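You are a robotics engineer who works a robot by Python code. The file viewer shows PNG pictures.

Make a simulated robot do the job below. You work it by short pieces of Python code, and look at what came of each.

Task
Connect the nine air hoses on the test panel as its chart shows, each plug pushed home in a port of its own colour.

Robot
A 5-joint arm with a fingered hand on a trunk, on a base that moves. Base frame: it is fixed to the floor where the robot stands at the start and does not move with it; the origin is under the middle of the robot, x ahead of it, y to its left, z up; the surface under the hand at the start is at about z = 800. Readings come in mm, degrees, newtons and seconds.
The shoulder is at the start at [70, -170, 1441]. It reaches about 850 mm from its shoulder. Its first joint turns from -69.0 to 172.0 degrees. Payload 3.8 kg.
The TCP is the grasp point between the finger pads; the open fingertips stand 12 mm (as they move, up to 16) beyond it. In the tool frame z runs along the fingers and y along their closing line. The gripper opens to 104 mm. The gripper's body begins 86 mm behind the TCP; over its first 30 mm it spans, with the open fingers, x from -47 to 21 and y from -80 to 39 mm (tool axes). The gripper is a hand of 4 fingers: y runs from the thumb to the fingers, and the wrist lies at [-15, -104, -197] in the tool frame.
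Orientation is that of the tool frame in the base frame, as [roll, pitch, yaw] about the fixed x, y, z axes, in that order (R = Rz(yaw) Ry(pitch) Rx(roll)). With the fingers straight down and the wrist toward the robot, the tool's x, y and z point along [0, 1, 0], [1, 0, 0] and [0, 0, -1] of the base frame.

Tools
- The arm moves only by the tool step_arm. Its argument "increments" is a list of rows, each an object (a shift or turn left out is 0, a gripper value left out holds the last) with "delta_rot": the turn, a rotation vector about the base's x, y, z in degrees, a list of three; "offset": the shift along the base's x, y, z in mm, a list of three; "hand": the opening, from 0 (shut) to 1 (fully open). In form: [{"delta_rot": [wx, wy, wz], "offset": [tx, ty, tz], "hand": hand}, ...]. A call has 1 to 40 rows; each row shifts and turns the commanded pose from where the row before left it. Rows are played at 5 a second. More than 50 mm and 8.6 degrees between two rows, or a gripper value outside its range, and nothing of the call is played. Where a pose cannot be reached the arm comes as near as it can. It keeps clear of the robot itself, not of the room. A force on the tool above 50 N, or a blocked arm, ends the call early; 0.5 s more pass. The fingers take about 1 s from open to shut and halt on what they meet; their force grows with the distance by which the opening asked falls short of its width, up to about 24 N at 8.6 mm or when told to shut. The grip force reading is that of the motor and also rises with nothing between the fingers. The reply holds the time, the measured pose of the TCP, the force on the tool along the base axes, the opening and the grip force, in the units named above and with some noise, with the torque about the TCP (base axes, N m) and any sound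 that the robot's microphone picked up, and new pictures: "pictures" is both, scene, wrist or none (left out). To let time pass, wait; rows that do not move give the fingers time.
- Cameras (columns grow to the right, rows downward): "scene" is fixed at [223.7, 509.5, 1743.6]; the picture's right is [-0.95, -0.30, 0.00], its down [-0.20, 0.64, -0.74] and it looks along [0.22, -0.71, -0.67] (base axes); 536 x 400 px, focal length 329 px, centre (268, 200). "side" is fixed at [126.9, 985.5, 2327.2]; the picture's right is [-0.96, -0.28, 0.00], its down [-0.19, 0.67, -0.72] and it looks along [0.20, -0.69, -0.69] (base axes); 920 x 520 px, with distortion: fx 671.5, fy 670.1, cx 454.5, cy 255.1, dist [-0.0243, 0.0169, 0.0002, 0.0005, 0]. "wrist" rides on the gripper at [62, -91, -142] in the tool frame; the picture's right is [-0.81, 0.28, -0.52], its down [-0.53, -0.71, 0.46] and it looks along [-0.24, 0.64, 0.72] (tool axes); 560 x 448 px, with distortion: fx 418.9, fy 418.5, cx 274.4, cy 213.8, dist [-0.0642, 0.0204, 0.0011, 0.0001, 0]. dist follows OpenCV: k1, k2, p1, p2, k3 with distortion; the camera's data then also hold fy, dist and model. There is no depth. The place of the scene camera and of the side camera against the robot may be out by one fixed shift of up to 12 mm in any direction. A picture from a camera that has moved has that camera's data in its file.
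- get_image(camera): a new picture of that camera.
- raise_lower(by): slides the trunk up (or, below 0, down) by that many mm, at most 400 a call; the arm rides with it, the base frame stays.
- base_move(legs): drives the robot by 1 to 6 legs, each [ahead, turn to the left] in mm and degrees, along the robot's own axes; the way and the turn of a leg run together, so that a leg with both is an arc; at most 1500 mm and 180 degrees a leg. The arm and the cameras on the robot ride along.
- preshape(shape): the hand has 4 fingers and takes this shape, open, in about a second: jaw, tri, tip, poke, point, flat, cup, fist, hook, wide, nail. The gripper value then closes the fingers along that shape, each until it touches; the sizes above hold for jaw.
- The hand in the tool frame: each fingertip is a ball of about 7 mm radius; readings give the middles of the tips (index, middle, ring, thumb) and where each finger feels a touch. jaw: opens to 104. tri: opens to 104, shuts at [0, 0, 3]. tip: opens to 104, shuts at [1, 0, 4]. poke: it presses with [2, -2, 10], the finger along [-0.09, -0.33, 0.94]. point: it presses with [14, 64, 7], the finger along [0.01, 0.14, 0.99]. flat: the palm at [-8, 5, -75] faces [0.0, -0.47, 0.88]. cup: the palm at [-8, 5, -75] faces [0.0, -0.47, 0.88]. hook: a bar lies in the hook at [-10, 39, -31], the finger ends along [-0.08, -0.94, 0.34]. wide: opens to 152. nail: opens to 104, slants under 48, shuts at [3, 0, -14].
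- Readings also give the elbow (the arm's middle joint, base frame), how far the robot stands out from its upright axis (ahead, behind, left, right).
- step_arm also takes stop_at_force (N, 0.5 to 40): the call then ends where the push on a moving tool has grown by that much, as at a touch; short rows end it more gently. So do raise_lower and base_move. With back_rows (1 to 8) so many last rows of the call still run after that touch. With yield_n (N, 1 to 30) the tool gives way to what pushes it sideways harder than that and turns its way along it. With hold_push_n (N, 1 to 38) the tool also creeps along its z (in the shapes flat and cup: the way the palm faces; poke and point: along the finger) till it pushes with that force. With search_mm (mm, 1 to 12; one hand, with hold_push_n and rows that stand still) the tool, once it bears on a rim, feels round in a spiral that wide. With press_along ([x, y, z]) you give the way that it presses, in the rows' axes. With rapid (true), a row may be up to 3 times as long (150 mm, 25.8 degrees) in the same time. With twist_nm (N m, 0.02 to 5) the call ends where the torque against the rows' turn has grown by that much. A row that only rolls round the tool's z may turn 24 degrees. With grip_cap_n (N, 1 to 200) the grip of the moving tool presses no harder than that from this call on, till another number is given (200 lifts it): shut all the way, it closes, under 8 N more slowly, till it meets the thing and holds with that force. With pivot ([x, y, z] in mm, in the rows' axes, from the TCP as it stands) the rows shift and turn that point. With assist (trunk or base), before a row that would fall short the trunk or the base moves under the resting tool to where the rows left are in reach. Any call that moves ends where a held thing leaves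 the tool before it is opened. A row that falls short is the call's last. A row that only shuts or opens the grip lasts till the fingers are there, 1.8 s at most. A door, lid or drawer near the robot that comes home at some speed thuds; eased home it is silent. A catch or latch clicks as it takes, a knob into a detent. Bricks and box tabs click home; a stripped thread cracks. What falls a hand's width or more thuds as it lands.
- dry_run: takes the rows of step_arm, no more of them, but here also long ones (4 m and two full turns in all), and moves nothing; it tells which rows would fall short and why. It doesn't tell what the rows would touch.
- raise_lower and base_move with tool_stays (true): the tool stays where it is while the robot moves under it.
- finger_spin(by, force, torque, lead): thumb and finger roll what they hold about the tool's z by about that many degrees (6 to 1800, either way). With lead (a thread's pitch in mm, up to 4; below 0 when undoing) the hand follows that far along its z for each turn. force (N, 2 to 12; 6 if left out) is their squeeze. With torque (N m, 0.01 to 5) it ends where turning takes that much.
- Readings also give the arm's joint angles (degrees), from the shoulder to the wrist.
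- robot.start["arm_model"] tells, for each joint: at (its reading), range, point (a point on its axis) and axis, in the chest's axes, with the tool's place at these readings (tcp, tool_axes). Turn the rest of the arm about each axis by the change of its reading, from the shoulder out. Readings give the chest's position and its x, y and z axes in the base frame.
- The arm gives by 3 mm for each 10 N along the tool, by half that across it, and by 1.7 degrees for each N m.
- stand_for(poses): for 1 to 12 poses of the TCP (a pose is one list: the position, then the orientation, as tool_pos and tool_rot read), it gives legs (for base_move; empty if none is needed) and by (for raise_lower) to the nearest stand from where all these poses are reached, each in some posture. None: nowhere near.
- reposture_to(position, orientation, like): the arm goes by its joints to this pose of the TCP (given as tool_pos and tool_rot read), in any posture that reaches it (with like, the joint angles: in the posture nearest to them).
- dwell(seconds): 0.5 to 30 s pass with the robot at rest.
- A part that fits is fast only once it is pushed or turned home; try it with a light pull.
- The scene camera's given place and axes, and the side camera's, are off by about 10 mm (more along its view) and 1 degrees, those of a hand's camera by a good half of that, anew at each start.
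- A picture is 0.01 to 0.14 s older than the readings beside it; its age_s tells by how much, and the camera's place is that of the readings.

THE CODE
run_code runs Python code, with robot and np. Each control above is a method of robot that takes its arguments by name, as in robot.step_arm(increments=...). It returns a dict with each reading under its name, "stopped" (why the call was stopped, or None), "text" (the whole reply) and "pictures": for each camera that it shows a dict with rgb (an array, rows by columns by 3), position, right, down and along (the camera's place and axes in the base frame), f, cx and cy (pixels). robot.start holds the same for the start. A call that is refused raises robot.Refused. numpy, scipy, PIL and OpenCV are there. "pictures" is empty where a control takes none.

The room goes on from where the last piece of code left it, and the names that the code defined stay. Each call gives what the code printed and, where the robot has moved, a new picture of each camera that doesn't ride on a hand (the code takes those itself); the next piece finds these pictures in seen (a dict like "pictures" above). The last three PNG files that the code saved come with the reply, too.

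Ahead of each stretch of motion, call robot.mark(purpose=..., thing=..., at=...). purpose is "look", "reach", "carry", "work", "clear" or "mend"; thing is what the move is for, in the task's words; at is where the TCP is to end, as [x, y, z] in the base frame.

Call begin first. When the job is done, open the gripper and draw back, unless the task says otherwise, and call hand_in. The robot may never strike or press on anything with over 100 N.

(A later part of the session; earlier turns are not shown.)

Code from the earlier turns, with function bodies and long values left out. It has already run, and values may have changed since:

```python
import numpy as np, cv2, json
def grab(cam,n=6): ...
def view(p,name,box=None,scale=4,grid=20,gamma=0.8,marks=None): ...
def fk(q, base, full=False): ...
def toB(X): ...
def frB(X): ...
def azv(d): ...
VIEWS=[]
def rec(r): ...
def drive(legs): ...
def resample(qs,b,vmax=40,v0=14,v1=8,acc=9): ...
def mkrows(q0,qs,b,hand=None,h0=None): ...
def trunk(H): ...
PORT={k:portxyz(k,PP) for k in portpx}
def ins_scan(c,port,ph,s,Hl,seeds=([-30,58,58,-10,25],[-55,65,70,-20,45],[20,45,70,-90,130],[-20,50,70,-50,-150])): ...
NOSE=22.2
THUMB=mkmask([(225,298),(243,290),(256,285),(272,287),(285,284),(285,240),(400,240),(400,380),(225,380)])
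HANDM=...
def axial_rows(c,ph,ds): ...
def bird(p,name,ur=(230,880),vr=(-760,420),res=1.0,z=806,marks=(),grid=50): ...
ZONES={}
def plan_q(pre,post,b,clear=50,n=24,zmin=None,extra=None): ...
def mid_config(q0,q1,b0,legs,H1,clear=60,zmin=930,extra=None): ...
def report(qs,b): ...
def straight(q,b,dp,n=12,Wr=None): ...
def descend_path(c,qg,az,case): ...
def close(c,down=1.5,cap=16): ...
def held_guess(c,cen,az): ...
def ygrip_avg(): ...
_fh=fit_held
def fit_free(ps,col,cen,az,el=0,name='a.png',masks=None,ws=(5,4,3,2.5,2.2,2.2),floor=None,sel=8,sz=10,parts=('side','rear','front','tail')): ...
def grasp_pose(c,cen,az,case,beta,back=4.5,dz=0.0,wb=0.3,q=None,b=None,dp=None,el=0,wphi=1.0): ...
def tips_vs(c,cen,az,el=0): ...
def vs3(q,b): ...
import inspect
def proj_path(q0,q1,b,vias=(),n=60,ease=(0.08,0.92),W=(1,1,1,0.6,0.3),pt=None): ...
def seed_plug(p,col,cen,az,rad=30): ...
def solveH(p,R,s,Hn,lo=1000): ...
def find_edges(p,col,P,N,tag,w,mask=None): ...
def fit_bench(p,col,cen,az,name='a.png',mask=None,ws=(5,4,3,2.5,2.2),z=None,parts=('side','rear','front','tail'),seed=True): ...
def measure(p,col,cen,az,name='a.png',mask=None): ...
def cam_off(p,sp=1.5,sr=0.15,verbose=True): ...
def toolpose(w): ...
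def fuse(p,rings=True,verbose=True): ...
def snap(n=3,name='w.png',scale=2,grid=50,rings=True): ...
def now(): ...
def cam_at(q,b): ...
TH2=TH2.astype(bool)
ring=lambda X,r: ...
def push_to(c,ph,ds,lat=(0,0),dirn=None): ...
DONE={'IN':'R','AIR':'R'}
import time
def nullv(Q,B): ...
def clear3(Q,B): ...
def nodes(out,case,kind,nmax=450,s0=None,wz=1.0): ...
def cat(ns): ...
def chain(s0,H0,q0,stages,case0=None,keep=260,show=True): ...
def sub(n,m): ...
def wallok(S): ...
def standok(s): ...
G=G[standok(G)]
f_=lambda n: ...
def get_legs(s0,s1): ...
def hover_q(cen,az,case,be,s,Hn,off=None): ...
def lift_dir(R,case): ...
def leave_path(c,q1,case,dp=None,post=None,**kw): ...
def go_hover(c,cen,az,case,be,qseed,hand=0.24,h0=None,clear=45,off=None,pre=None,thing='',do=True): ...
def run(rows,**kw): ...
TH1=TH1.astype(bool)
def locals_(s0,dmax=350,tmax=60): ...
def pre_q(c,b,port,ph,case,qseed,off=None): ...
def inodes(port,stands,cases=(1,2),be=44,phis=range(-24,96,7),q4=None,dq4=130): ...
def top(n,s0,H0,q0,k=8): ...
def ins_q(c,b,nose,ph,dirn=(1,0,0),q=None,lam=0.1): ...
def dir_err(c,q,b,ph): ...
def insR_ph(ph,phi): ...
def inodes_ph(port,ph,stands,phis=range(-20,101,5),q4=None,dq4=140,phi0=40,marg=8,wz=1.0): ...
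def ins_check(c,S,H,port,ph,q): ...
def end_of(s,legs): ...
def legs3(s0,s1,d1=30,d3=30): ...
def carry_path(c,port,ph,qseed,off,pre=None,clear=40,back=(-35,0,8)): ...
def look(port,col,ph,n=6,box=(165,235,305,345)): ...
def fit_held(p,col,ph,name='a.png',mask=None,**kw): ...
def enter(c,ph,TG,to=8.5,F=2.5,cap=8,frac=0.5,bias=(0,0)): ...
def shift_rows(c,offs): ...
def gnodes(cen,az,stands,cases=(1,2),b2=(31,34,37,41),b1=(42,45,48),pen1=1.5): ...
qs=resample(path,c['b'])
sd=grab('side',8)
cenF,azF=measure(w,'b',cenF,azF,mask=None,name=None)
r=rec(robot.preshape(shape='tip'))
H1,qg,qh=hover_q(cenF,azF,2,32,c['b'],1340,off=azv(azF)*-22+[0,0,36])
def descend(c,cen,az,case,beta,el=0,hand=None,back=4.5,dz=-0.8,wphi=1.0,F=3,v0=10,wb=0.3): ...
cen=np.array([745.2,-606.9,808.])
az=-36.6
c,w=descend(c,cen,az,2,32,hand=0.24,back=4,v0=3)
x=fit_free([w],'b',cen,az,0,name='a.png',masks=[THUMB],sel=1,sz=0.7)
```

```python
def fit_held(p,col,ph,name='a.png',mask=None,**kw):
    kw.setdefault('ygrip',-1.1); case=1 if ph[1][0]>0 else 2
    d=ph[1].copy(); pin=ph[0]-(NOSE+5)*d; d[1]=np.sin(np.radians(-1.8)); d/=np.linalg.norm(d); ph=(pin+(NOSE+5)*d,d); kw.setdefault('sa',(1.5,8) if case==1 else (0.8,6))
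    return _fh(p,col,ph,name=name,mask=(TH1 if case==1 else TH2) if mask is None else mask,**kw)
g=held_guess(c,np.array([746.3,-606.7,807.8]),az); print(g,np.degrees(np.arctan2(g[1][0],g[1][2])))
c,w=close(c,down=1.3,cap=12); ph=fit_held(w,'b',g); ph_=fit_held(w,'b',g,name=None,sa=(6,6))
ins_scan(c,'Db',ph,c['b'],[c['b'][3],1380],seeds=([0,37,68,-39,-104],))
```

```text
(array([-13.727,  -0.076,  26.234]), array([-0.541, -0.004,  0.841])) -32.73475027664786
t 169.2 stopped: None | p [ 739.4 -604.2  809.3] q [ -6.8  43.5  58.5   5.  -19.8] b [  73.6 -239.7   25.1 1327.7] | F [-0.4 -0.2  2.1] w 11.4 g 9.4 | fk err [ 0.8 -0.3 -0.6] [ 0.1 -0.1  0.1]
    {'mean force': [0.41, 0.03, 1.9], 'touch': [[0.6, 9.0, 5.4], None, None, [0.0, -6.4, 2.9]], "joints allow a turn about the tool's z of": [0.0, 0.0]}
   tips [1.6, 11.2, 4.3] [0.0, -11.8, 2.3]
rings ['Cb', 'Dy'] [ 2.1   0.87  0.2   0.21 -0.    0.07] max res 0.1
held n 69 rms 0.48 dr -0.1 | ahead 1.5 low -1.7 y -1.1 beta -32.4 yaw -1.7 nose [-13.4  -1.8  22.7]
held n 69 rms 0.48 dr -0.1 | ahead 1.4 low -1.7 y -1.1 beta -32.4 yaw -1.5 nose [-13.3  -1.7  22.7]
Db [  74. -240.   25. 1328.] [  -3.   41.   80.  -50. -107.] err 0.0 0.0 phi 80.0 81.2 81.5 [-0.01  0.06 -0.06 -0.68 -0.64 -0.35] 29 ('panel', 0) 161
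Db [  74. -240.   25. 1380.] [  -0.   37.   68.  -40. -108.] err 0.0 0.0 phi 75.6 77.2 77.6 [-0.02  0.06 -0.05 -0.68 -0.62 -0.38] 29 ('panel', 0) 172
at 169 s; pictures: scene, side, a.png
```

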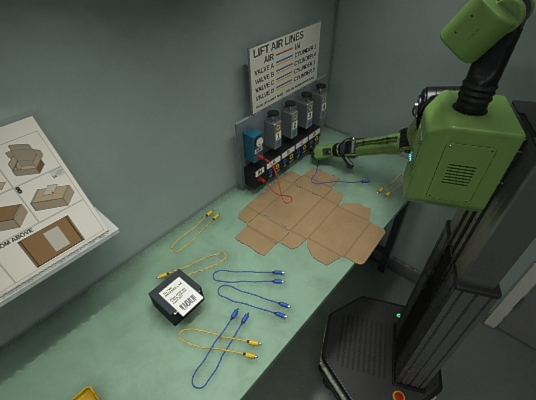

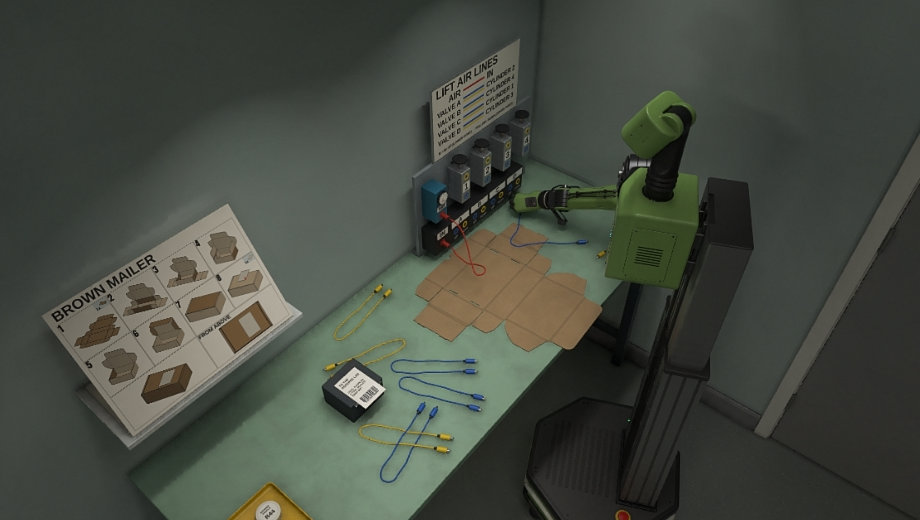

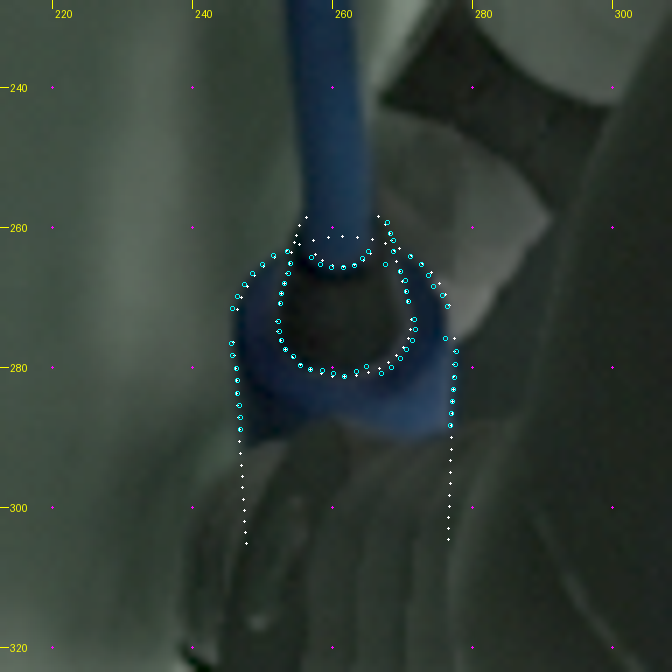

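```python
def fit_held(p,col,ph,name='a.png',mask=None,**kw):
    kw.setdefault('ygrip',ygrip_avg()); case=1 if ph[1][0]>0 else 2
    d=ph[1].copy(); pin=ph[0]-(NOSE+5)*d; d[1]=np.sin(np.radians(-1.8)); d/=np.linalg.norm(d); ph=(pin+(NOSE+5)*d,d); kw.setdefault('sa',(1.5,8) if case==1 else (0.8,6))
    return _fh(p,col,ph,name=name,mask=(TH1 if case==1 else TH2) if mask is None else mask,**kw)
ph=fit_held(w,'b',g,name=None,ygrip=0.4)
s=straight(c['q'],c['b'],[-20,3,16])
rows=carry_path(c,'Db',ph,[-3,41,80,-50,-107],np.array([-7,0,0.]),pre=s,back=(-25,0,-3),clear=30)
robot.mark(purpose='carry',thing='plug of a blue hose to valve D UP',at=list(frB(PORT['Db']-[33,0,0])))
r=run(rows); c,w,ph,TG=look('Db','b',ph)
```

```text
held n 69 rms 0.47 dr -0.1 | ahead 3.6 low -1.2 y 0.4 beta -32.4 yaw -1.8 nose [-14.1  -0.4  24.8]
pre [  -5.   42.   82.  -51. -105.] phi 81.2 err 0.0 0.02 0.0 dir [ 0. -0.] end [   0.   40.   76.  -50. -110.] clear [27.0, 195.0, 162.0, 221.0]
rows 21 env [-9 -4  2  9 12 14 17 19 22 21 20 20 21 22 23 23 23 22 20 17 14] self 229.0
  path [[736, -604, 812], [714, -599, 830], [718, -601, 836], [725, -600, 843], [725, -598, 854], [722, -597, 865], [725, -595, 871]] [ 731. -594.  872.]
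  nose [[-16, -8, -7], [-16, -6, -5], [-15, -4, -3], [-14, -3, -2], [-12, -1, -1], [-10, 0, 0], [-7, 0, 0]]
t 173.8 stopped: None | p [ 732.5 -594.2  870.1] q [  -5.2   42.    81.9  -51.3 -105.7] b [  73.9 -240.1   25.1 1327.7] | F [-0.1 -0.6 -0.9] w 11.3 g 5.5 | fk err [ 1.7  0.1 -0.8] [ 0.1 -0.   0. ]
    {'touch': [[1.2, 7.2, 3.3], None, None, [0.3, -6.6, 2.7]], "joints allow a turn about the tool's z of": [0.0, 0.0]}
rings ['Cy', 'Dy'] [ 1.29  0.1   0.15  0.12 -0.05 -0.04] max res 0.1
held n 66 rms 0.55 dr -0.0 | ahead 4.3 low -0.6 y 0.6 beta -30.4 yaw -1.6 nose [-13.2  -0.1  26.2]
TG [-0.1 -0.   0. ] nose-port [-6.7 -3.  -2. ] dir [-2.  -0.8] rear [-41.9  -1.7  -1.5]
at 174 s; pictures: scene, side, a.png
```

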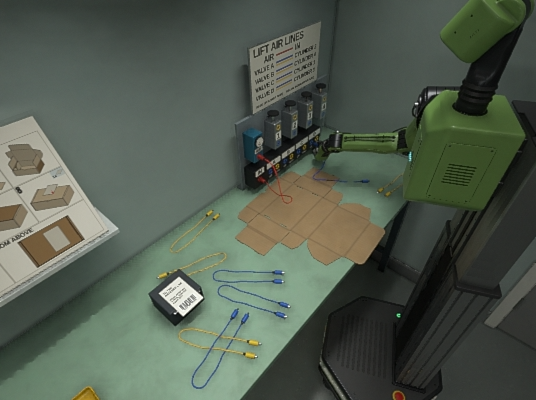

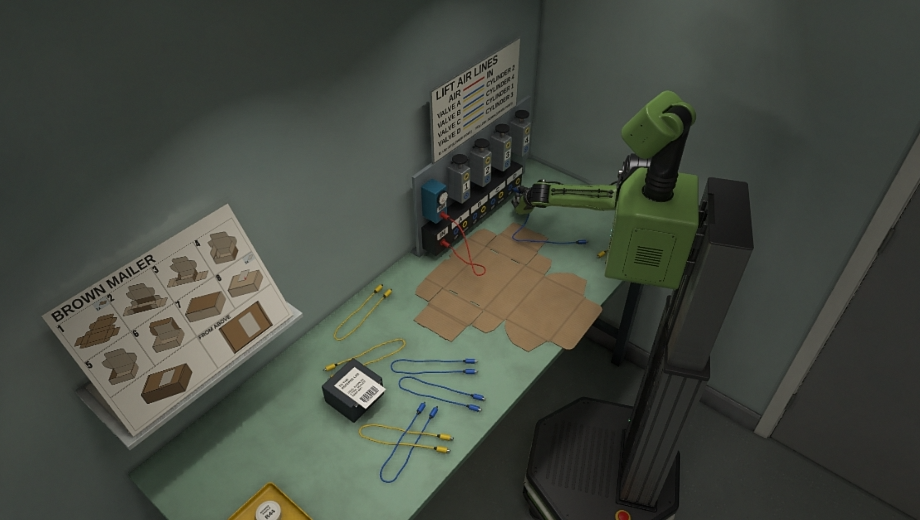

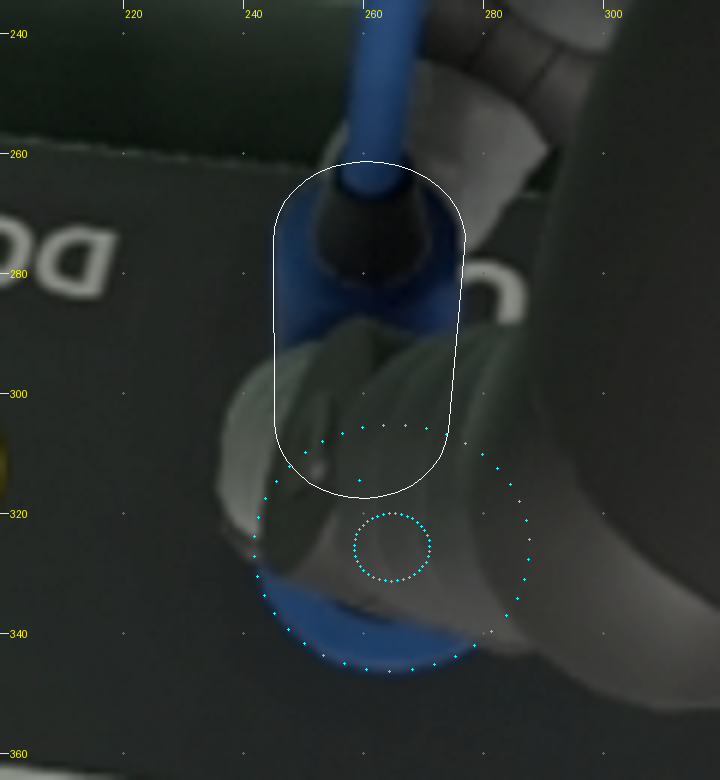

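```python
robot.mark(purpose='work',thing='blue plug into valve D UP',at=list(frB(c['pt']+[16,3,2])))
r=enter(c,ph,TG,frac=0.8,F=3,cap=12); c,w,ph,TG=look('Db','b',ph)
```

```text
end q [  -3.   41.   79.  -49. -109.] dir [-0.4 -0.2]
t 176.1 stopped: stopped in row 9: the force on the tool changed by as much as was asked; the commanded pose now lies on the row's line, as far along as the tool got | p [ 743.  -592.3  871.1] q [  -3.6   41.6   80.2  -49.6 -107.9] b [  73.8 -240.1   25.1 1327.7] | F [-0.7 -0.2 -0.8] w 10.7 g 8.9 | fk err [ 1.3 -0.7 -2.1] [-0.1  0.1 -0.1]
    {'touch': [[1.0, 8.3, 3.9], None, None, [1.1, -6.0, 3.4]], "joints allow a turn about the tool's z of": [0.0, 0.0], 'stopped in row 9': "the force on the tool changed by as much as was asked; the commanded pose now lies on the row's line, as far along as the tool got"}
rings ['Cy', 'Dy'] [ 0.98  0.35  0.5   0.13 -0.07 -0.02] max res 0.1
held n 67 rms 0.71 dr 0.0 | ahead 3.6 low -0.6 y 0.8 beta -30.5 yaw -1.4 nose [-12.9   0.2  25.7]
TG [-0. -0.  0.] nose-port [ 3.1  0.3 -0.2] dir [-0.5 -0.4] rear [-32.1   0.6   0. ]
at 176 s; pictures: scene, side, a.png
```

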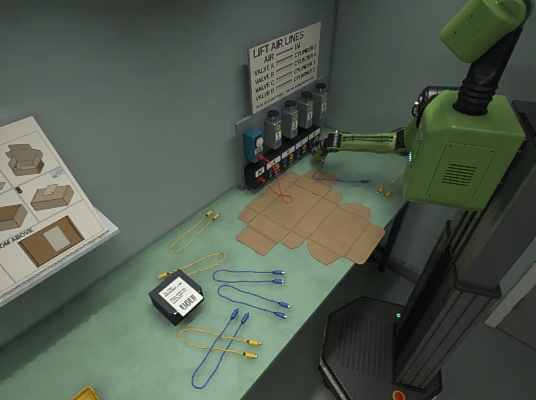

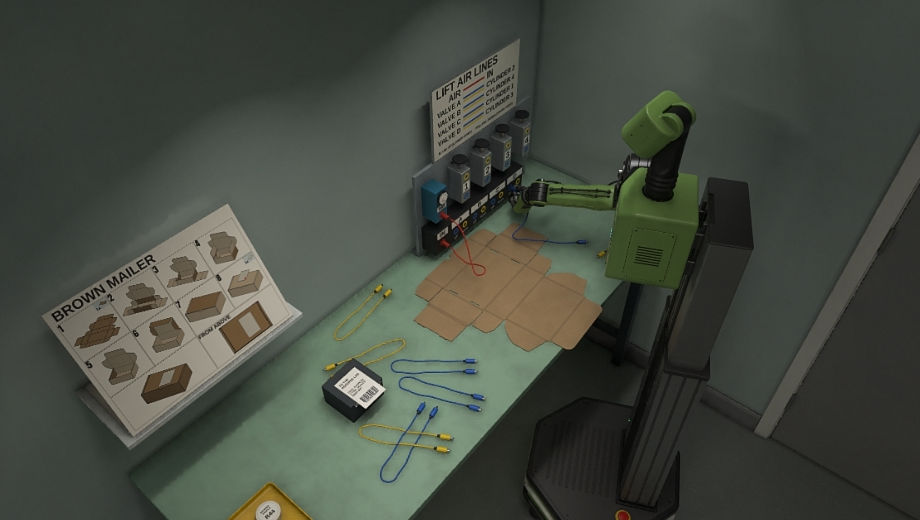

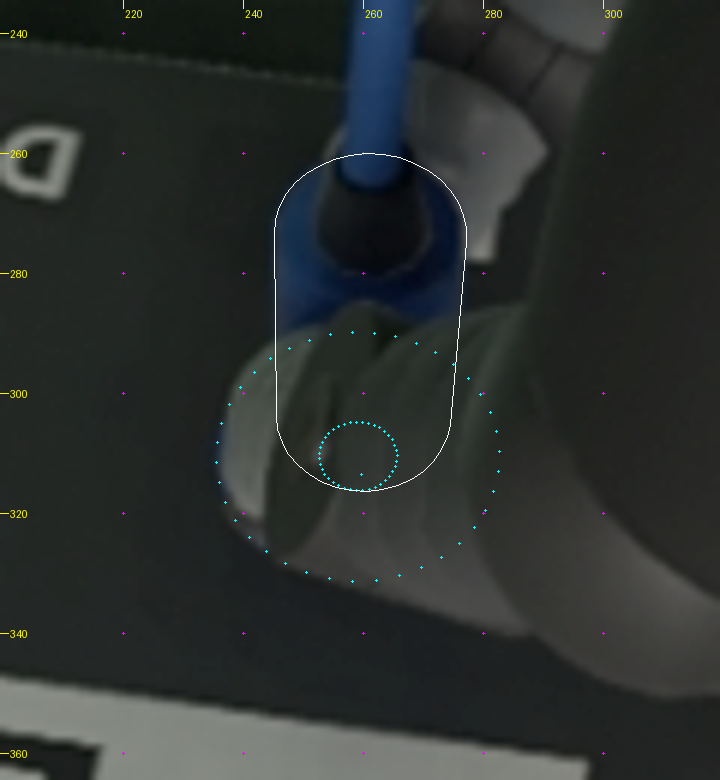

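```python
def seat(c,ph,TG,port,col,cap=18,extra=8.5,lat=(0,0)):
    d0=(c['pt']+c['Rt']@ph[0]-TG)[0]; L=10-d0+extra; n=int(np.ceil(L/1.8))
    r=run(push_to(c,ph,np.linspace(0,L,n+1)[1:],lat=lat)+[{}],stop_at_force=16,grip_cap_n=cap); snapd='snap' in str(r.get('heard','')); F=toB(r['ft_force'])
    w=snap(n=3,name=None); c=now(); ph=fit_held(w,col,ph,name=None); print('SNAP' if snapd else 'NO SNAP','nose',(c['pt']+c['Rt']@ph[0]-TG).round(1))
    if not snapd: return c,w,ph,False
    back=(-F[0]/1.6 if r['stopped'] is None else max(0,-F[0])/1.6)+2.6
    r=run(axial_rows(c,ph,[-back*0.35,-back*0.7,-back*0.9,-back])+[{},{}]); w=snap(n=3,name=None); c=now(); ph=fit_held(w,col,ph,name=None)
    Fm=toB(r['mean force']); d=(c['pt']+c['Rt']@ph[0]-TG).round(1); print('PULL',Fm.round(1),'nose',d)
    return c,w,ph,bool(Fm[0]>1.5 and d[0]>7.5)
c,w,ph,ok=seat(c,ph,TG,'Db','b'); print(ok)
```

```text
t 178.2 stopped: None | p [ 752.1 -592.6  871.6] q [  -1.    40.7   77.1  -48.7 -110.2] b [  73.1 -239.4   25.1 1326.5] | F [-10.9   0.2  -0.4] w 10.3 g 18.2 | fk err [ 0.6 -1.   1.8] [-0.  -0.1 -0.1]
    {'touch': [[1.8, 7.9, 3.8], None, None, [1.4, -5.9, 2.4]], "joints allow a turn about the tool's z of": [0.0, 0.0], 'heard': 'snap'}
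rings ['Cy', 'Dy'] [ 1.29  0.34  0.79  0.11 -0.09 -0.02] max res 0.1
held n 58 rms 0.56 dr -0.1 | ahead 1.5 low -0.0 y 0.8 beta -29.1 yaw -2.0 nose [-10.9  -0.   24.5]
SNAP nose [10.3 -1.4 -1.1]
t 179.7 stopped: None | p [ 749.4 -592.2  870.7] q [  -2.4   41.3   78.6  -48.7 -109.1] b [  73.8 -239.9   25.1 1326.8] | F [ 1.3 -1.4 -1.1] w 9.7 g 8.4 | fk err [ 1.5 -0.1 -1.3] [0.  0.1 0. ]
    {'mean force': [0.92, -1.13, -0.56], 'touch': [[1.0, 7.7, 3.5], None, None, [0.6, -6.2, 2.6]], "joints allow a turn about the tool's z of": [0.0, 0.0]}
rings ['Cy', 'Dy'] [ 1.77  0.43  0.54  0.09 -0.08 -0.  ] max res 0.1
held n 60 rms 0.75 dr -0.1 | ahead 3.6 low -0.3 y 0.9 beta -27.6 yaw -1.6 nose [-11.5   0.2  26.4]
PULL [ 1.3 -0.7 -0.6] nose [10.1 -1.6 -0.4]
False
at 180 s; pictures: scene, side
```

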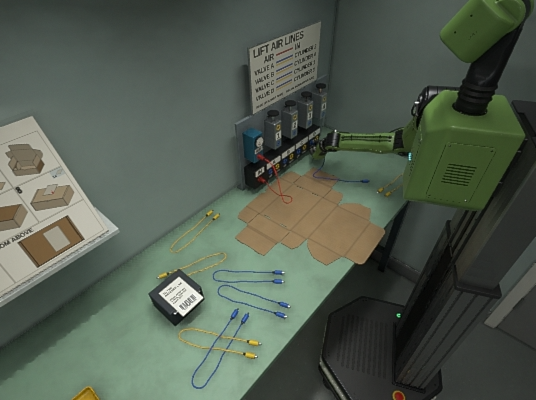

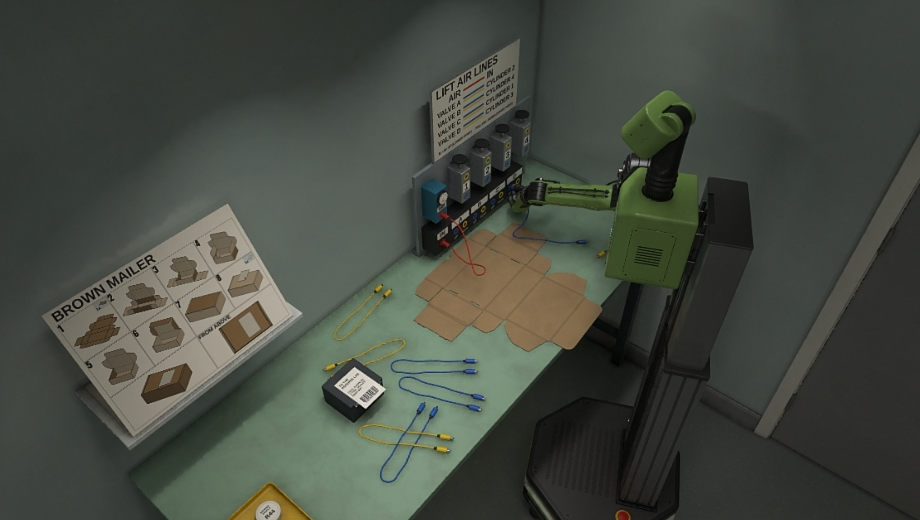

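```python
src=inspect.getsource(seat).replace("back=(-F[0]/1.6 if r['stopped'] is None else max(0,-F[0])/1.6)+2.6","back=max(0,-F[0])/1.35+3.0"); exec(src); SEAT_SRC=src
r=run(axial_rows(c,ph,[-1.8])+[{},{}]); w=snap(n=3,name=None); c=now(); ph=fit_held(w,'b',ph,name=None); print((c['pt']+c['Rt']@ph[0]-TG).round(1))
DONE['Db']='B4'
sd=grab('side',8); bird(sd,'b.png',ur=(260,860),vr=(-860,-160),res=0.8)
```

```text
t 180.7 stopped: None | p [ 749.1 -592.4  870.4] q [  -2.6   41.4   78.8  -48.6 -109. ] b [  74.2 -240.1   25.1 1326.8] | F [ 4.2 -0.  -1.1] w 9.7 g 18.2 | fk err [ 1.1 -0.1 -2. ] [ 0.2  0.  -0.1]
    {'mean force': [3.71, -2.21, -0.54], 'touch': [[1.6, 8.4, 4.1], None, None, [0.0, -5.7, 3.0]], "joints allow a turn about the tool's z of": [0.0, 0.0]}
rings ['Cy', 'Dy'] [ 1.53  0.77  0.38  0.09 -0.06  0.02] max res 0.1
held n 56 rms 0.72 dr -0.0 | ahead 4.1 low -0.7 y 0.9 beta -27.6 yaw -1.7 nose [-12.2   0.2  26.7]
[10.2 -1.4 -0.6]
at 181 s; pictures: scene, side, b.png
```

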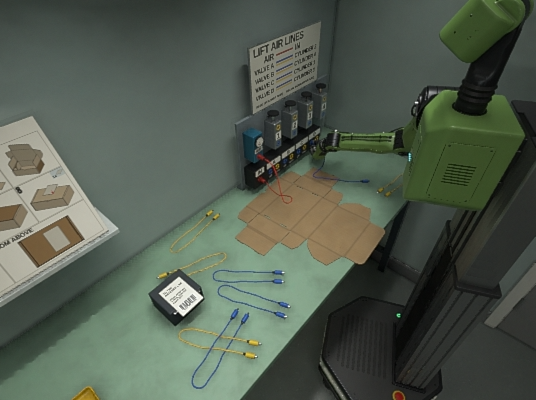

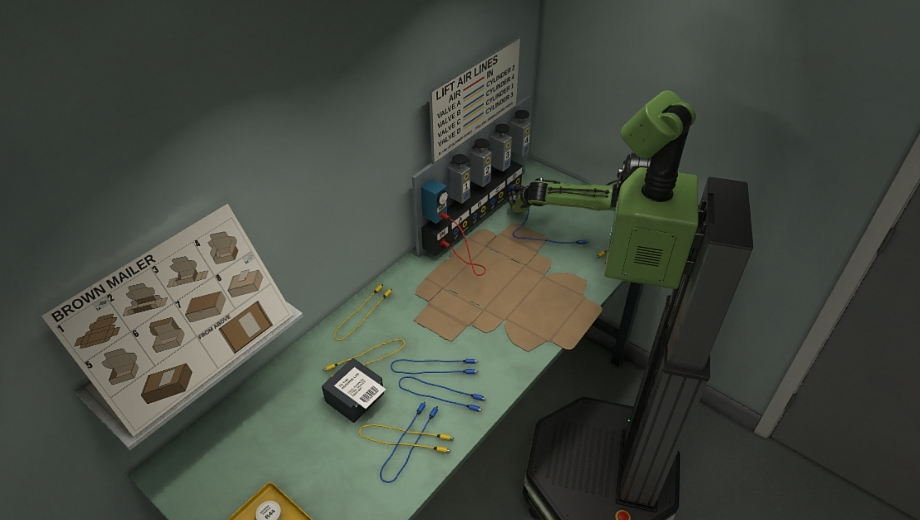

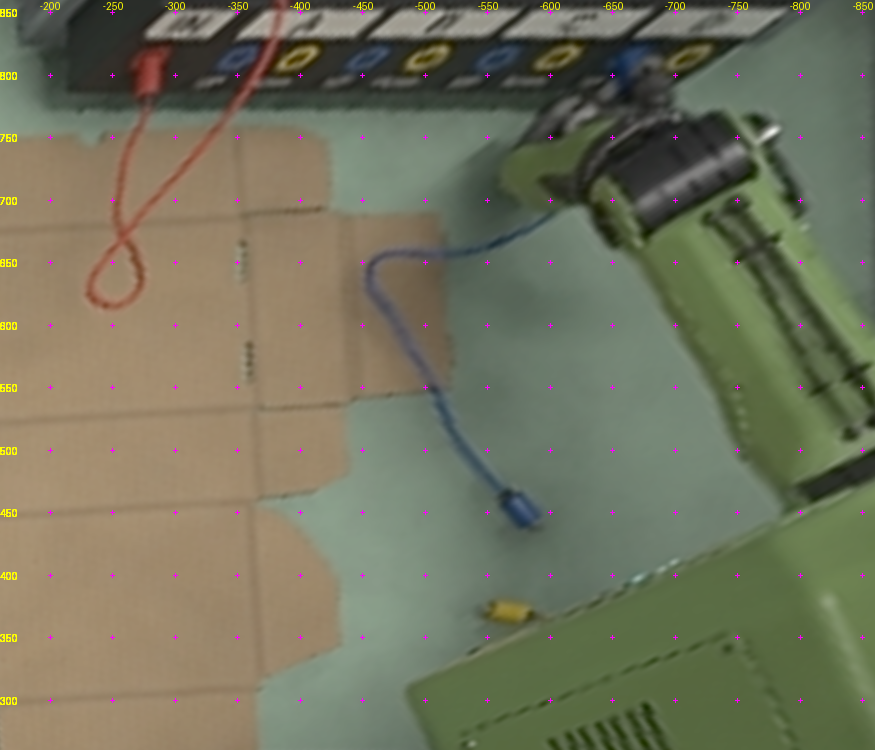

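```python
ZONES['Db']=([700,-602,850],[768,-585,880])
cenP=np.array([451,-576,807.5]); azP=-132
s0=c['b'][:3]; ST=np.r_[locals_(s0,400,70),G[(G[:,1]<100)][::2]]; t0=time.time()
nP=gnodes(cenP,azP,ST,(2,)); n3b=inodes('3b',ST,(2,),be=33); nY4=gnodes((370,-565,807),80,ST,(1,)); 
ZONES['3b']=([600,-610,800],[768,-555,997]); nDy=inodes('Dy',ST,(1,),be=44); del ZONES['3b']; print(time.time()-t0)
js=top(nP,s0,c['b'][3],c['q'],5)
res=chain(s0,c['b'][3],c['q'],[nP,n3b,nY4,nDy])
```

```text
22.101718187332153
6 4.79 case 2 [ 165. -157.   60.] 1420.0 [-47.  28.  69. -83.  89.] x 31 cs 1.32 cl 17.0 126.0 null [-0.05  0.02 -0.08 -0.55 -0.33  0.77] legs [119.  33.   6.   2.]
10 4.85 case 2 [ 150. -175.   60.] 1428.0 [-43.  28.  67. -85.  88.] x 31 cs 1.4 cl 16.0 126.0 null [-0.05  0.02 -0.08 -0.59 -0.31  0.75] legs [62. 17. 40. 17.]
12 4.88 case 2 [ 147. -173.   60.] 1428.0 [-43.  29.  67. -84.  88.] x 31 cs 1.44 cl 17.0 126.0 null [-0.05  0.02 -0.09 -0.6  -0.31  0.74] legs [  0.   0. 100.  35.]
25 4.94 case 2 [ 169. -160.   55.] 1388.0 [-50.  32.  81. -91.  88.] x 31 cs 1.64 cl 17.0 126.0 null [-0.06  0.03 -0.09 -0.59 -0.31  0.75] legs [63. 15. 62. 15.]
21 4.97 case 2 [ 129. -190.   60.] 1436.0 [-39.  29.  64. -85.  86.] x 31 cs 1.56 cl 16.0 126.0 null [-0.04  0.03 -0.09 -0.64 -0.29  0.72] legs [71. 33.  4.  2.]
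total 17.67
  grasp case 2 [ 150. -200.   60.] 1420.0 [-43.  28.  73. -90.  88.] x 31 cost 1.39 cl 16.0 126.0 null [-0.05  0.03 -0.08 -0.59 -0.31  0.75] legs [72.  0. 14. 35.]
  ins case 2 [  75. -325.   50.] 1460.0 [-49.  70.  91. -38. -27.] x 60 cost 1.22 cl 42.0 96.0 null [-0.09 -0.06  0.03  0.34 -0.82  0.46] legs [-118.    0.  -28.  -10.]
  grasp case 1 [  50. -350.   30.] 1460.0 [-40.  27.  64.  30.  82.] x 48 cost 2.71 cl 24.0 294.0 null [ 0.04  0.   -0.1   0.42  0.49  0.76] legs [-35. -10.  -0. -10.]
  ins case 1 [  50. -350.   30.] 1452.0 [  5.  36.  51. -35. 148.] x 25 cost 3.56 cl 34.0 -26.0 null [ 0.01 -0.05  0.05  0.71  0.6   0.36] legs [0. 0. 0. 0.]
at 181 s; pictures: none, as the robot has not moved
```

```python
def transit(c,S1,H1,qh,case=None,legs=None,zmin=950,hand=0.24,pre=None,extra=None,clear=45):
    """plan: arm to a travel posture, drive, trunk"""
    legs=get_legs(c['b'],S1) if legs is None else legs
    if pre is None: pre=straight(c['q'],c['b'],lift_dir(c['Rt'],case)*26+[-8,0,3]) if case else np.array([c['q']])
    zm=max(zmin,890+c['b'][3]-H1)
    qm=mid_config(pre[-1],qh,c['b'],legs,H1,zmin=zm,extra=extra)
    path=np.r_[pre,plan_q([pre[-1],2*pre[-1]-pre[0]],[qm],c['b'],clear=clear)] if len(pre)>1 else plan_q([c['q']],[qm],c['b'],clear=clear)
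    qs=resample(path,c['b'],v0=7); report(qs,c['b']); print('legs',np.round(legs).tolist())
    b1=np.r_[end_of(c['b'],legs),H1]; report(resample(plan_q([qm],[qh],b1),b1),b1)
    return ([{'hand':hand}] if case else [])+mkrows(c['q'],qs,c['b']),legs,qm
legs=[(88,35)]; S1=end_of(s0,legs); print(S1)
for a_ in(-137,-132,-127):
    for be in(31,34):
        try: H1,qg,qh=hover_q(cenP,a_,2,be,S1,1420); print(a_,be,H1,qg.round(),qh.round())
        except Exception as e: print(a_,be,'none')
H1,qg,qh=hover_q(cenP,azP,2,32,S1,1420,off=azv(azP)*-20+[0,0,36])
rows,legs,qm=transit(c,S1,H1,qh,case=2,legs=legs)
```

```text
[ 137.945 -181.447   60.133]
-137 31 1468.0 [-29.  26.  44. -76.  85.] [-37.  28.  61. -87.  87.]
-137 34 1477.0 [-29.  26.  44. -73.  87.] [-38.  28.  61. -84.  89.]
-132 31 1431.0 [-40.  28.  64. -84.  86.] [-46.  31.  77. -92.  88.]
-132 34 1439.0 [-41.  28.  64. -81.  89.] [-47.  31.  77. -89.  91.]
-127 31 1387.0 [-50.  31.  80. -90.  88.] [-55.  34.  91. -97.  91.]
-127 34 1394.0 [-51.  31.  81. -87.  91.] [-56.  34.  91. -94.  93.]
mid [ -58.   60.  112. -107.   -7.] clear 60.0 256.0 hand [ 328. -762.  950.] [ 527. -620.  950.] [ 645. -463.  950.]
rows 18 env [-22  -9   7  16  26  48  52  53  54  55  58  62  67  73  79  83  85  86] self 222.0
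  path [[745, -587, 874], [722, -557, 881], [669, -546, 881], [605, -562, 880], [540, -600, 883], [481, -651, 894], [428, -703, 915], [373, -745, 938], [335, -760, 948]] [ 328. -762.  950.]
legs [[88, 35]]
rows 19 env [101 102 105 108 113 114 113 113 115 116 109  97  83  69  56  44  36  30  27] self 175.0
  path [[642, -466, 1053], [629, -475, 1035], [610, -488, 1009], [589, -500, 983], [568, -512, 955], [545, -524, 928], [522, -535, 901], [497, -546, 875], [478, -553, 855], [470, -556, 848]] [ 470. -556.  848.]
at 181 s; pictures: none, as the robot has not moved
```

```python
ZONES['Db']=([640,-602,800],[768,-560,872])
pre=straight(c['q'],c['b'],[-8,28,8])
rows,legs,qm=transit(c,S1,H1,qh,case=2,legs=legs,pre=pre,zmin=940)
robot.mark(purpose='clear',thing='blue plug in valve D UP',at=list(frB(fk(qm,c['b'])[0])))
r=run(rows)
robot.mark(purpose='reach',thing='free plug of the blue hose from valve D',at=list(frB(cenP)))
r=drive(legs); r=trunk(H1); w=snap(name='w.png'); c=now()
rows,info=go_hover(c,cenP,azP,2,32,qg,off=azv(azP)*-20+[0,0,36])
```

```text
mid [ -58.   61.  112. -107.   25.] clear 59.0 262.0 hand [ 330. -761.  940.] [ 528. -619.  940.] [ 646. -462.  940.]
rows 21 env [-23 -11   0   3  15  26  33  41  49  61  73  84  98 100  94  89  87  88  90  93  94] self 222.0
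  path [[746, -586, 874], [721, -570, 903], [670, -600, 937], [605, -631, 950], [522, -672, 946], [423, -723, 935], [343, -757, 938]] [ 330. -761.  940.]
legs [[88, 35]]
rows 15 env [ 83  87  93 101 108 105  97  90  85  81  64  49  38  31  27] self 175.0
  path [[642, -465, 1042], [626, -477, 1019], [600, -494, 986], [572, -510, 952], [541, -526, 917], [508, -541, 883], [481, -552, 858], [470, -556, 848]] [ 470. -556.  848.]
t 187.2 stopped: None | p [ 328.1 -761.5  939.1] q [ -58.2   61.3  112.  -107.2   25.1] b [  73.2 -239.9   25.1 1326.8] | F [0.4 0.9 0.5] w 26.5 g 0.0 | fk err [ 1.8 -0.9 -0.6] [-0.   0.1  0.1]
    {"joints allow a turn about the tool's z of": [0.0, 0.0]}
t 189.4 stopped: None | p [ 644.3 -465.5  939.8] q [ -58.2   61.3  111.9 -107.1   25. ] b [ 137.6 -183.6   60.  1326.8] | F [-0.9 -0.6  0.6] w 26.5 g 0.0 | fk err [0.8 0.8 0.2] [ 0.1 -0.1 -0. ]
t 191.2 stopped: None | p [ 644.  -464.4 1045.6] q [ -58.2   61.3  111.9 -107.1   25.1] b [ 138.5 -181.9   60.  1433.8] | F [-0.   0.9  0.6] w 26.5 g 0.0 | fk err [-0.2  0.3 -0.9] [-0.1  0.1  0. ]
rings ['Cb', 'Cy', 'Db', 'Dy', '1b', '3b', '4b'] [ 1.55 -1.16  0.34  0.22 -0.06  0.05] max res 0.2
{'e': 0.0, 'beta': 32.6, 'phi': -0.0, 'yaw': 0.0} qg [-41.  28.  65. -83.  88.] qh [-45.  31.  77. -92.  89.]
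rows 15 env [ 85  89  95 103 111 106  99  92  89  85  69  55  43  34  27] self 175.0
  path [[640, -468, 1041], [623, -480, 1020], [597, -496, 986], [569, -511, 952], [538, -527, 920], [506, -542, 889], [478, -552, 863], [468, -555, 848]] [ 468. -555.  848.]
at 191 s; pictures: scene, side, w.png
```

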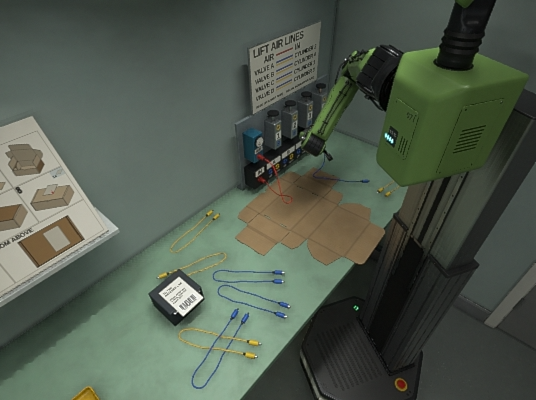

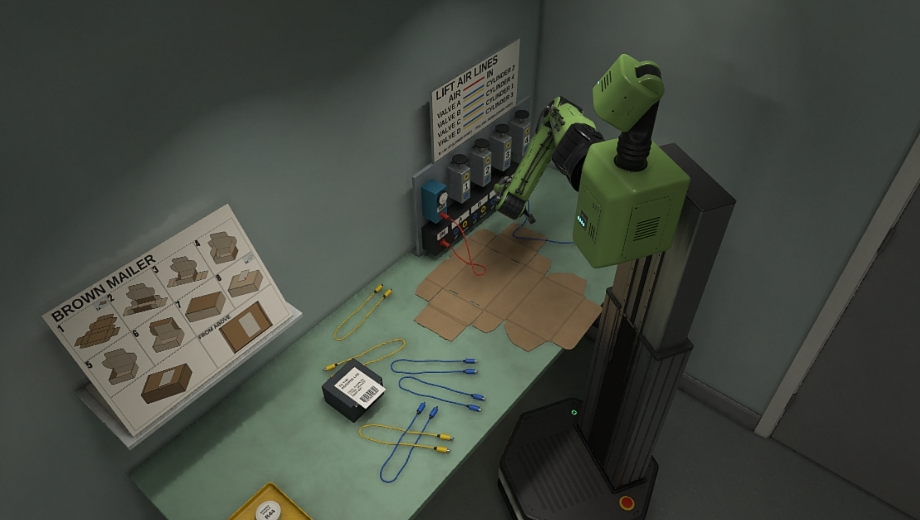

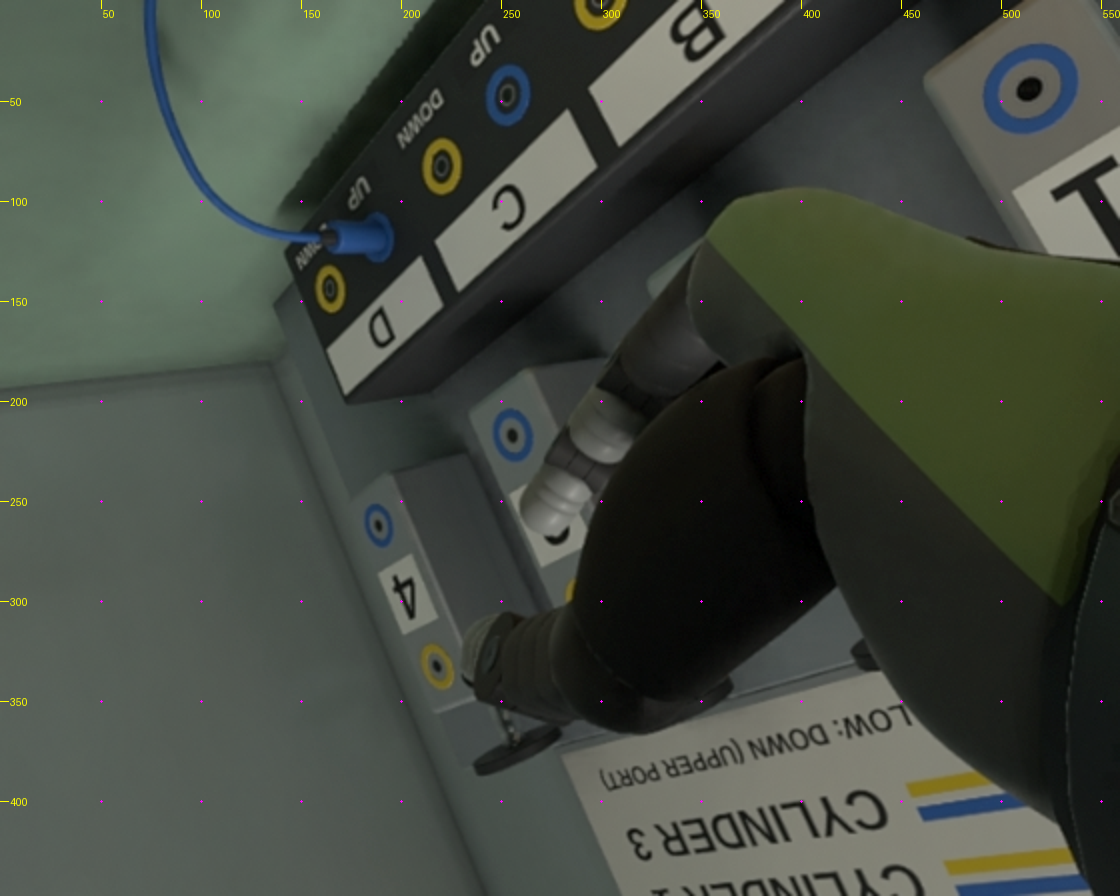

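```python
def hover_look(col,cen,az,mask=HANDM):
    w=snap(name=None); c=now(); cen,az=measure(w,col,cen,az,mask=mask); view(w,'w.png',None,1.5,grid=50); return c,w,cen,az
r=run(rows); c,w,cen,az=hover_look('b',cenP,azP); x=fit_free([w],'b',cen,az,0,name=None,masks=[HANDM],sel=1,sz=2)
print(grasp_pose(c,cen,az,2,32,dz=0))
```

```text
t 194.6 stopped: None | p [ 467.4 -554.7  848.6] q [-45.2  30.9  76.9 -92.3  89.2] b [ 138.3 -181.8   60.  1433.8] | F [-0.1 -0.1  0. ] w 26.5 g 0.0 | fk err [-0.4  0.7  0.4] [-0.1  0.1 -0.1]
    {"joints allow a turn about the tool's z of": [0.0, 0.0]}
bench fit [ 451.6 -574.8 -137.9   -0.1] n 104 rms 0.52 {'front': 0.29, 'tside': 0.42, 'junc': -0.08, 'tbase': -0.29, 'side': -0.08, 'rear': 0.03}
free fit [ 451.7 -574.1  807.8 -138.2    0.9   -0.2] n [102] rms 0.45
(array([-31.977,  27.457,  52.299, -86.084,  82.025]), {'e': 0.0, 'beta': 25.2, 'phi': 0.9, 'yaw': -1.8})
at 195 s; pictures: scene, side, a.png, w.png
```

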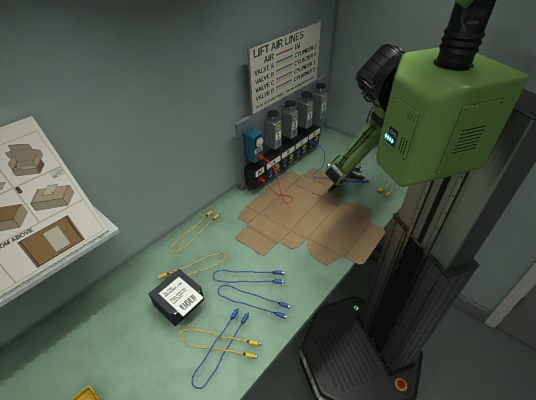

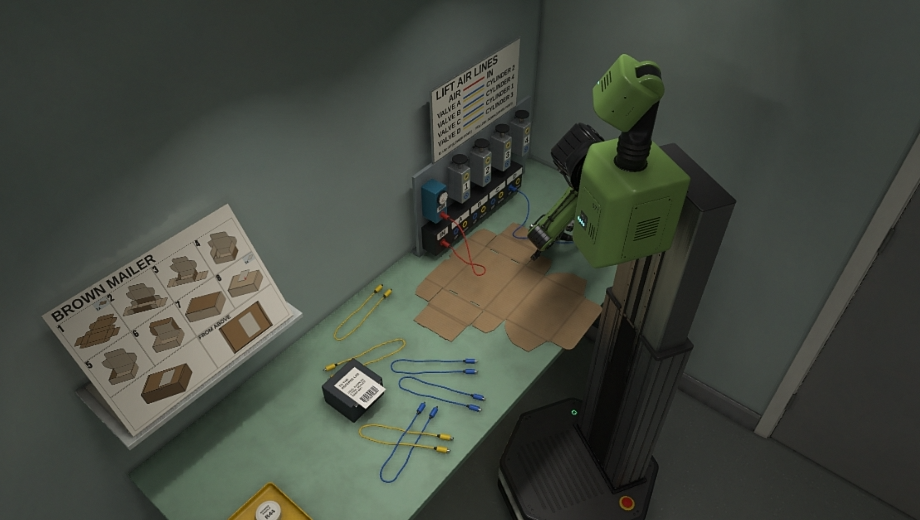

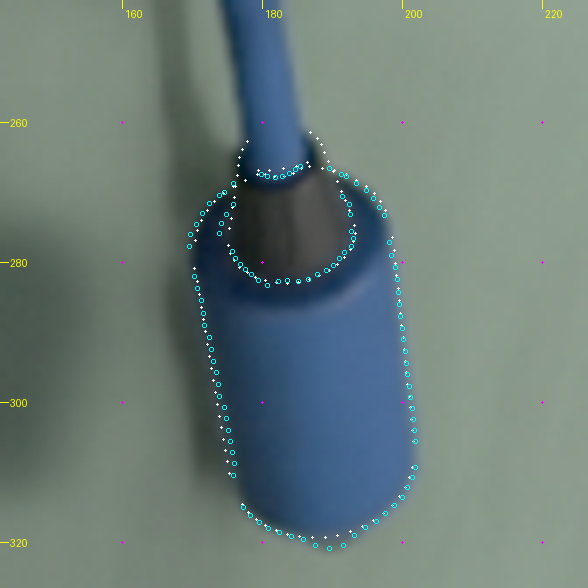

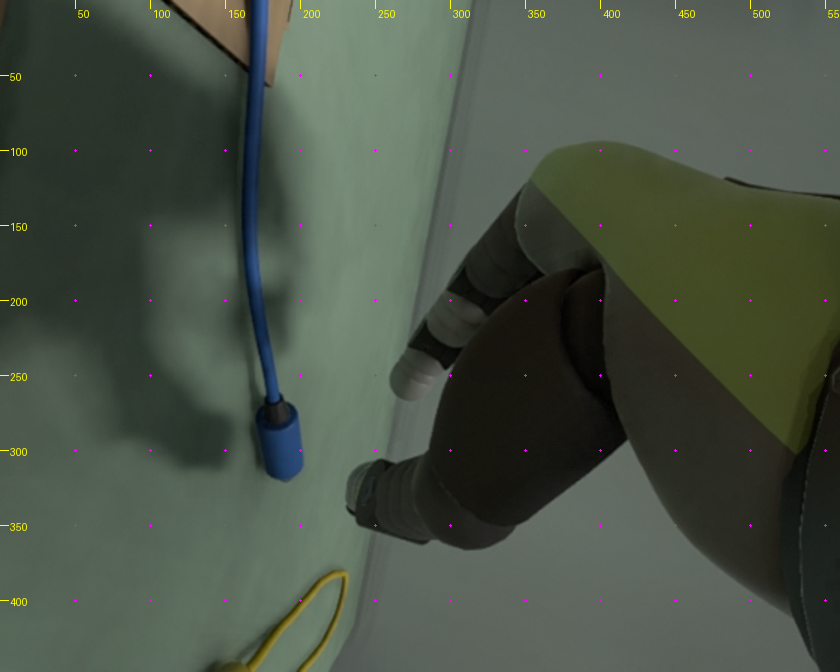

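```python
cen=np.array([451.6,-574.3,807.6]); az=-138.0
def bestH(c,cen,az,case,be,Hs_=None):
    out=[]
    for H in np.arange(max(1130,c['b'][3]-90),min(1482,c['b'][3]+91),6):
        b=np.r_[c['b'][:3],H]; q,i=grasp_pose(c,cen,az,case,be,b=b,dz=0); out.append((abs(i['beta']-be)*0.5+abs(i['phi'])+abs(i['yaw'])+i['e']+abs(H-c['b'][3])/60+max(0,38-q[2])*0.2,H,i,q.round()))
    return min(out,key=lambda x:x[0])
print(bestH(c,cen,az,2,32)); H1=bestH(c,cen,az,2,32)[1]
trunk(H1); w=snap(name=None); c=now(); x=fit_free([VIEWS[-2],w],'b',cen,az,0,name=None,masks=[HANDM,HANDM],sel=1,sz=1); print(grasp_pose(c,cen,az,2,32,dz=0))
c,w=descend(c,cen,az,2,32,hand=0.24,back=4.5)
x=fit_free([w],'b',cen,az,0,name='a.png',masks=[THUMB],sel=1,sz=0.7); tips_vs(c,x[0],x[1]); tips_vs(c,cen,az)
```

```text
(np.float64(0.7500000000000007), np.float64(1475.8), {'e': 0.0, 'beta': 32.1, 'phi': -0.0, 'yaw': 0.0}, array([-26.,  26.,  40., -73.,  85.]))
t 195.6 stopped: None | p [ 467.6 -555.3  889.7] q [-45.6  31.   77.6 -92.6  89.4] b [ 138.2 -183.5   60.  1474.4] | F [0.4 0.5 0. ] w 26.5 g 0.0 | fk err [ 0.3  1.5 -0.9] [-0.1  0.  -0.1]
free fit [ 451.3 -575.8  807.3 -138.3    1.1   -0.1] n [101, 101] rms 0.39
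(array([-26.892,  25.86 ,  40.81 , -74.225,  85.079]), {'e': 0.0, 'beta': 31.8, 'phi': 0.0, 'yaw': -0.1})
{'e': 0.0, 'beta': 31.9, 'phi': 0.0, 'yaw': -0.0} [11.0, 94.0, 130.0, 154.0]
t 199.5 stopped: None | p [ 456.4 -568.1  808.9] q [-26.7  25.9  40.7 -74.4  84.8] b [ 138.2 -183.3   60.  1474.3] | F [ 0.6  0.7 -0.1] w 26.5 g 0.1 | fk err [-1.4  1.6 -1.9] [ 0.   0.2 -0.2]
    {"joints allow a turn about the tool's z of": [0.0, 0.0]}
free fit [ 452.9 -573.4  808.  -134.7   -0.1   -0.2] n [62] rms 0.71
tips against plug: along -3.8 side -0.7 up -0.7
tips against plug: along -5.3 side -0.7 up -0.3
at 200 s; pictures: scene, side, a.png
```

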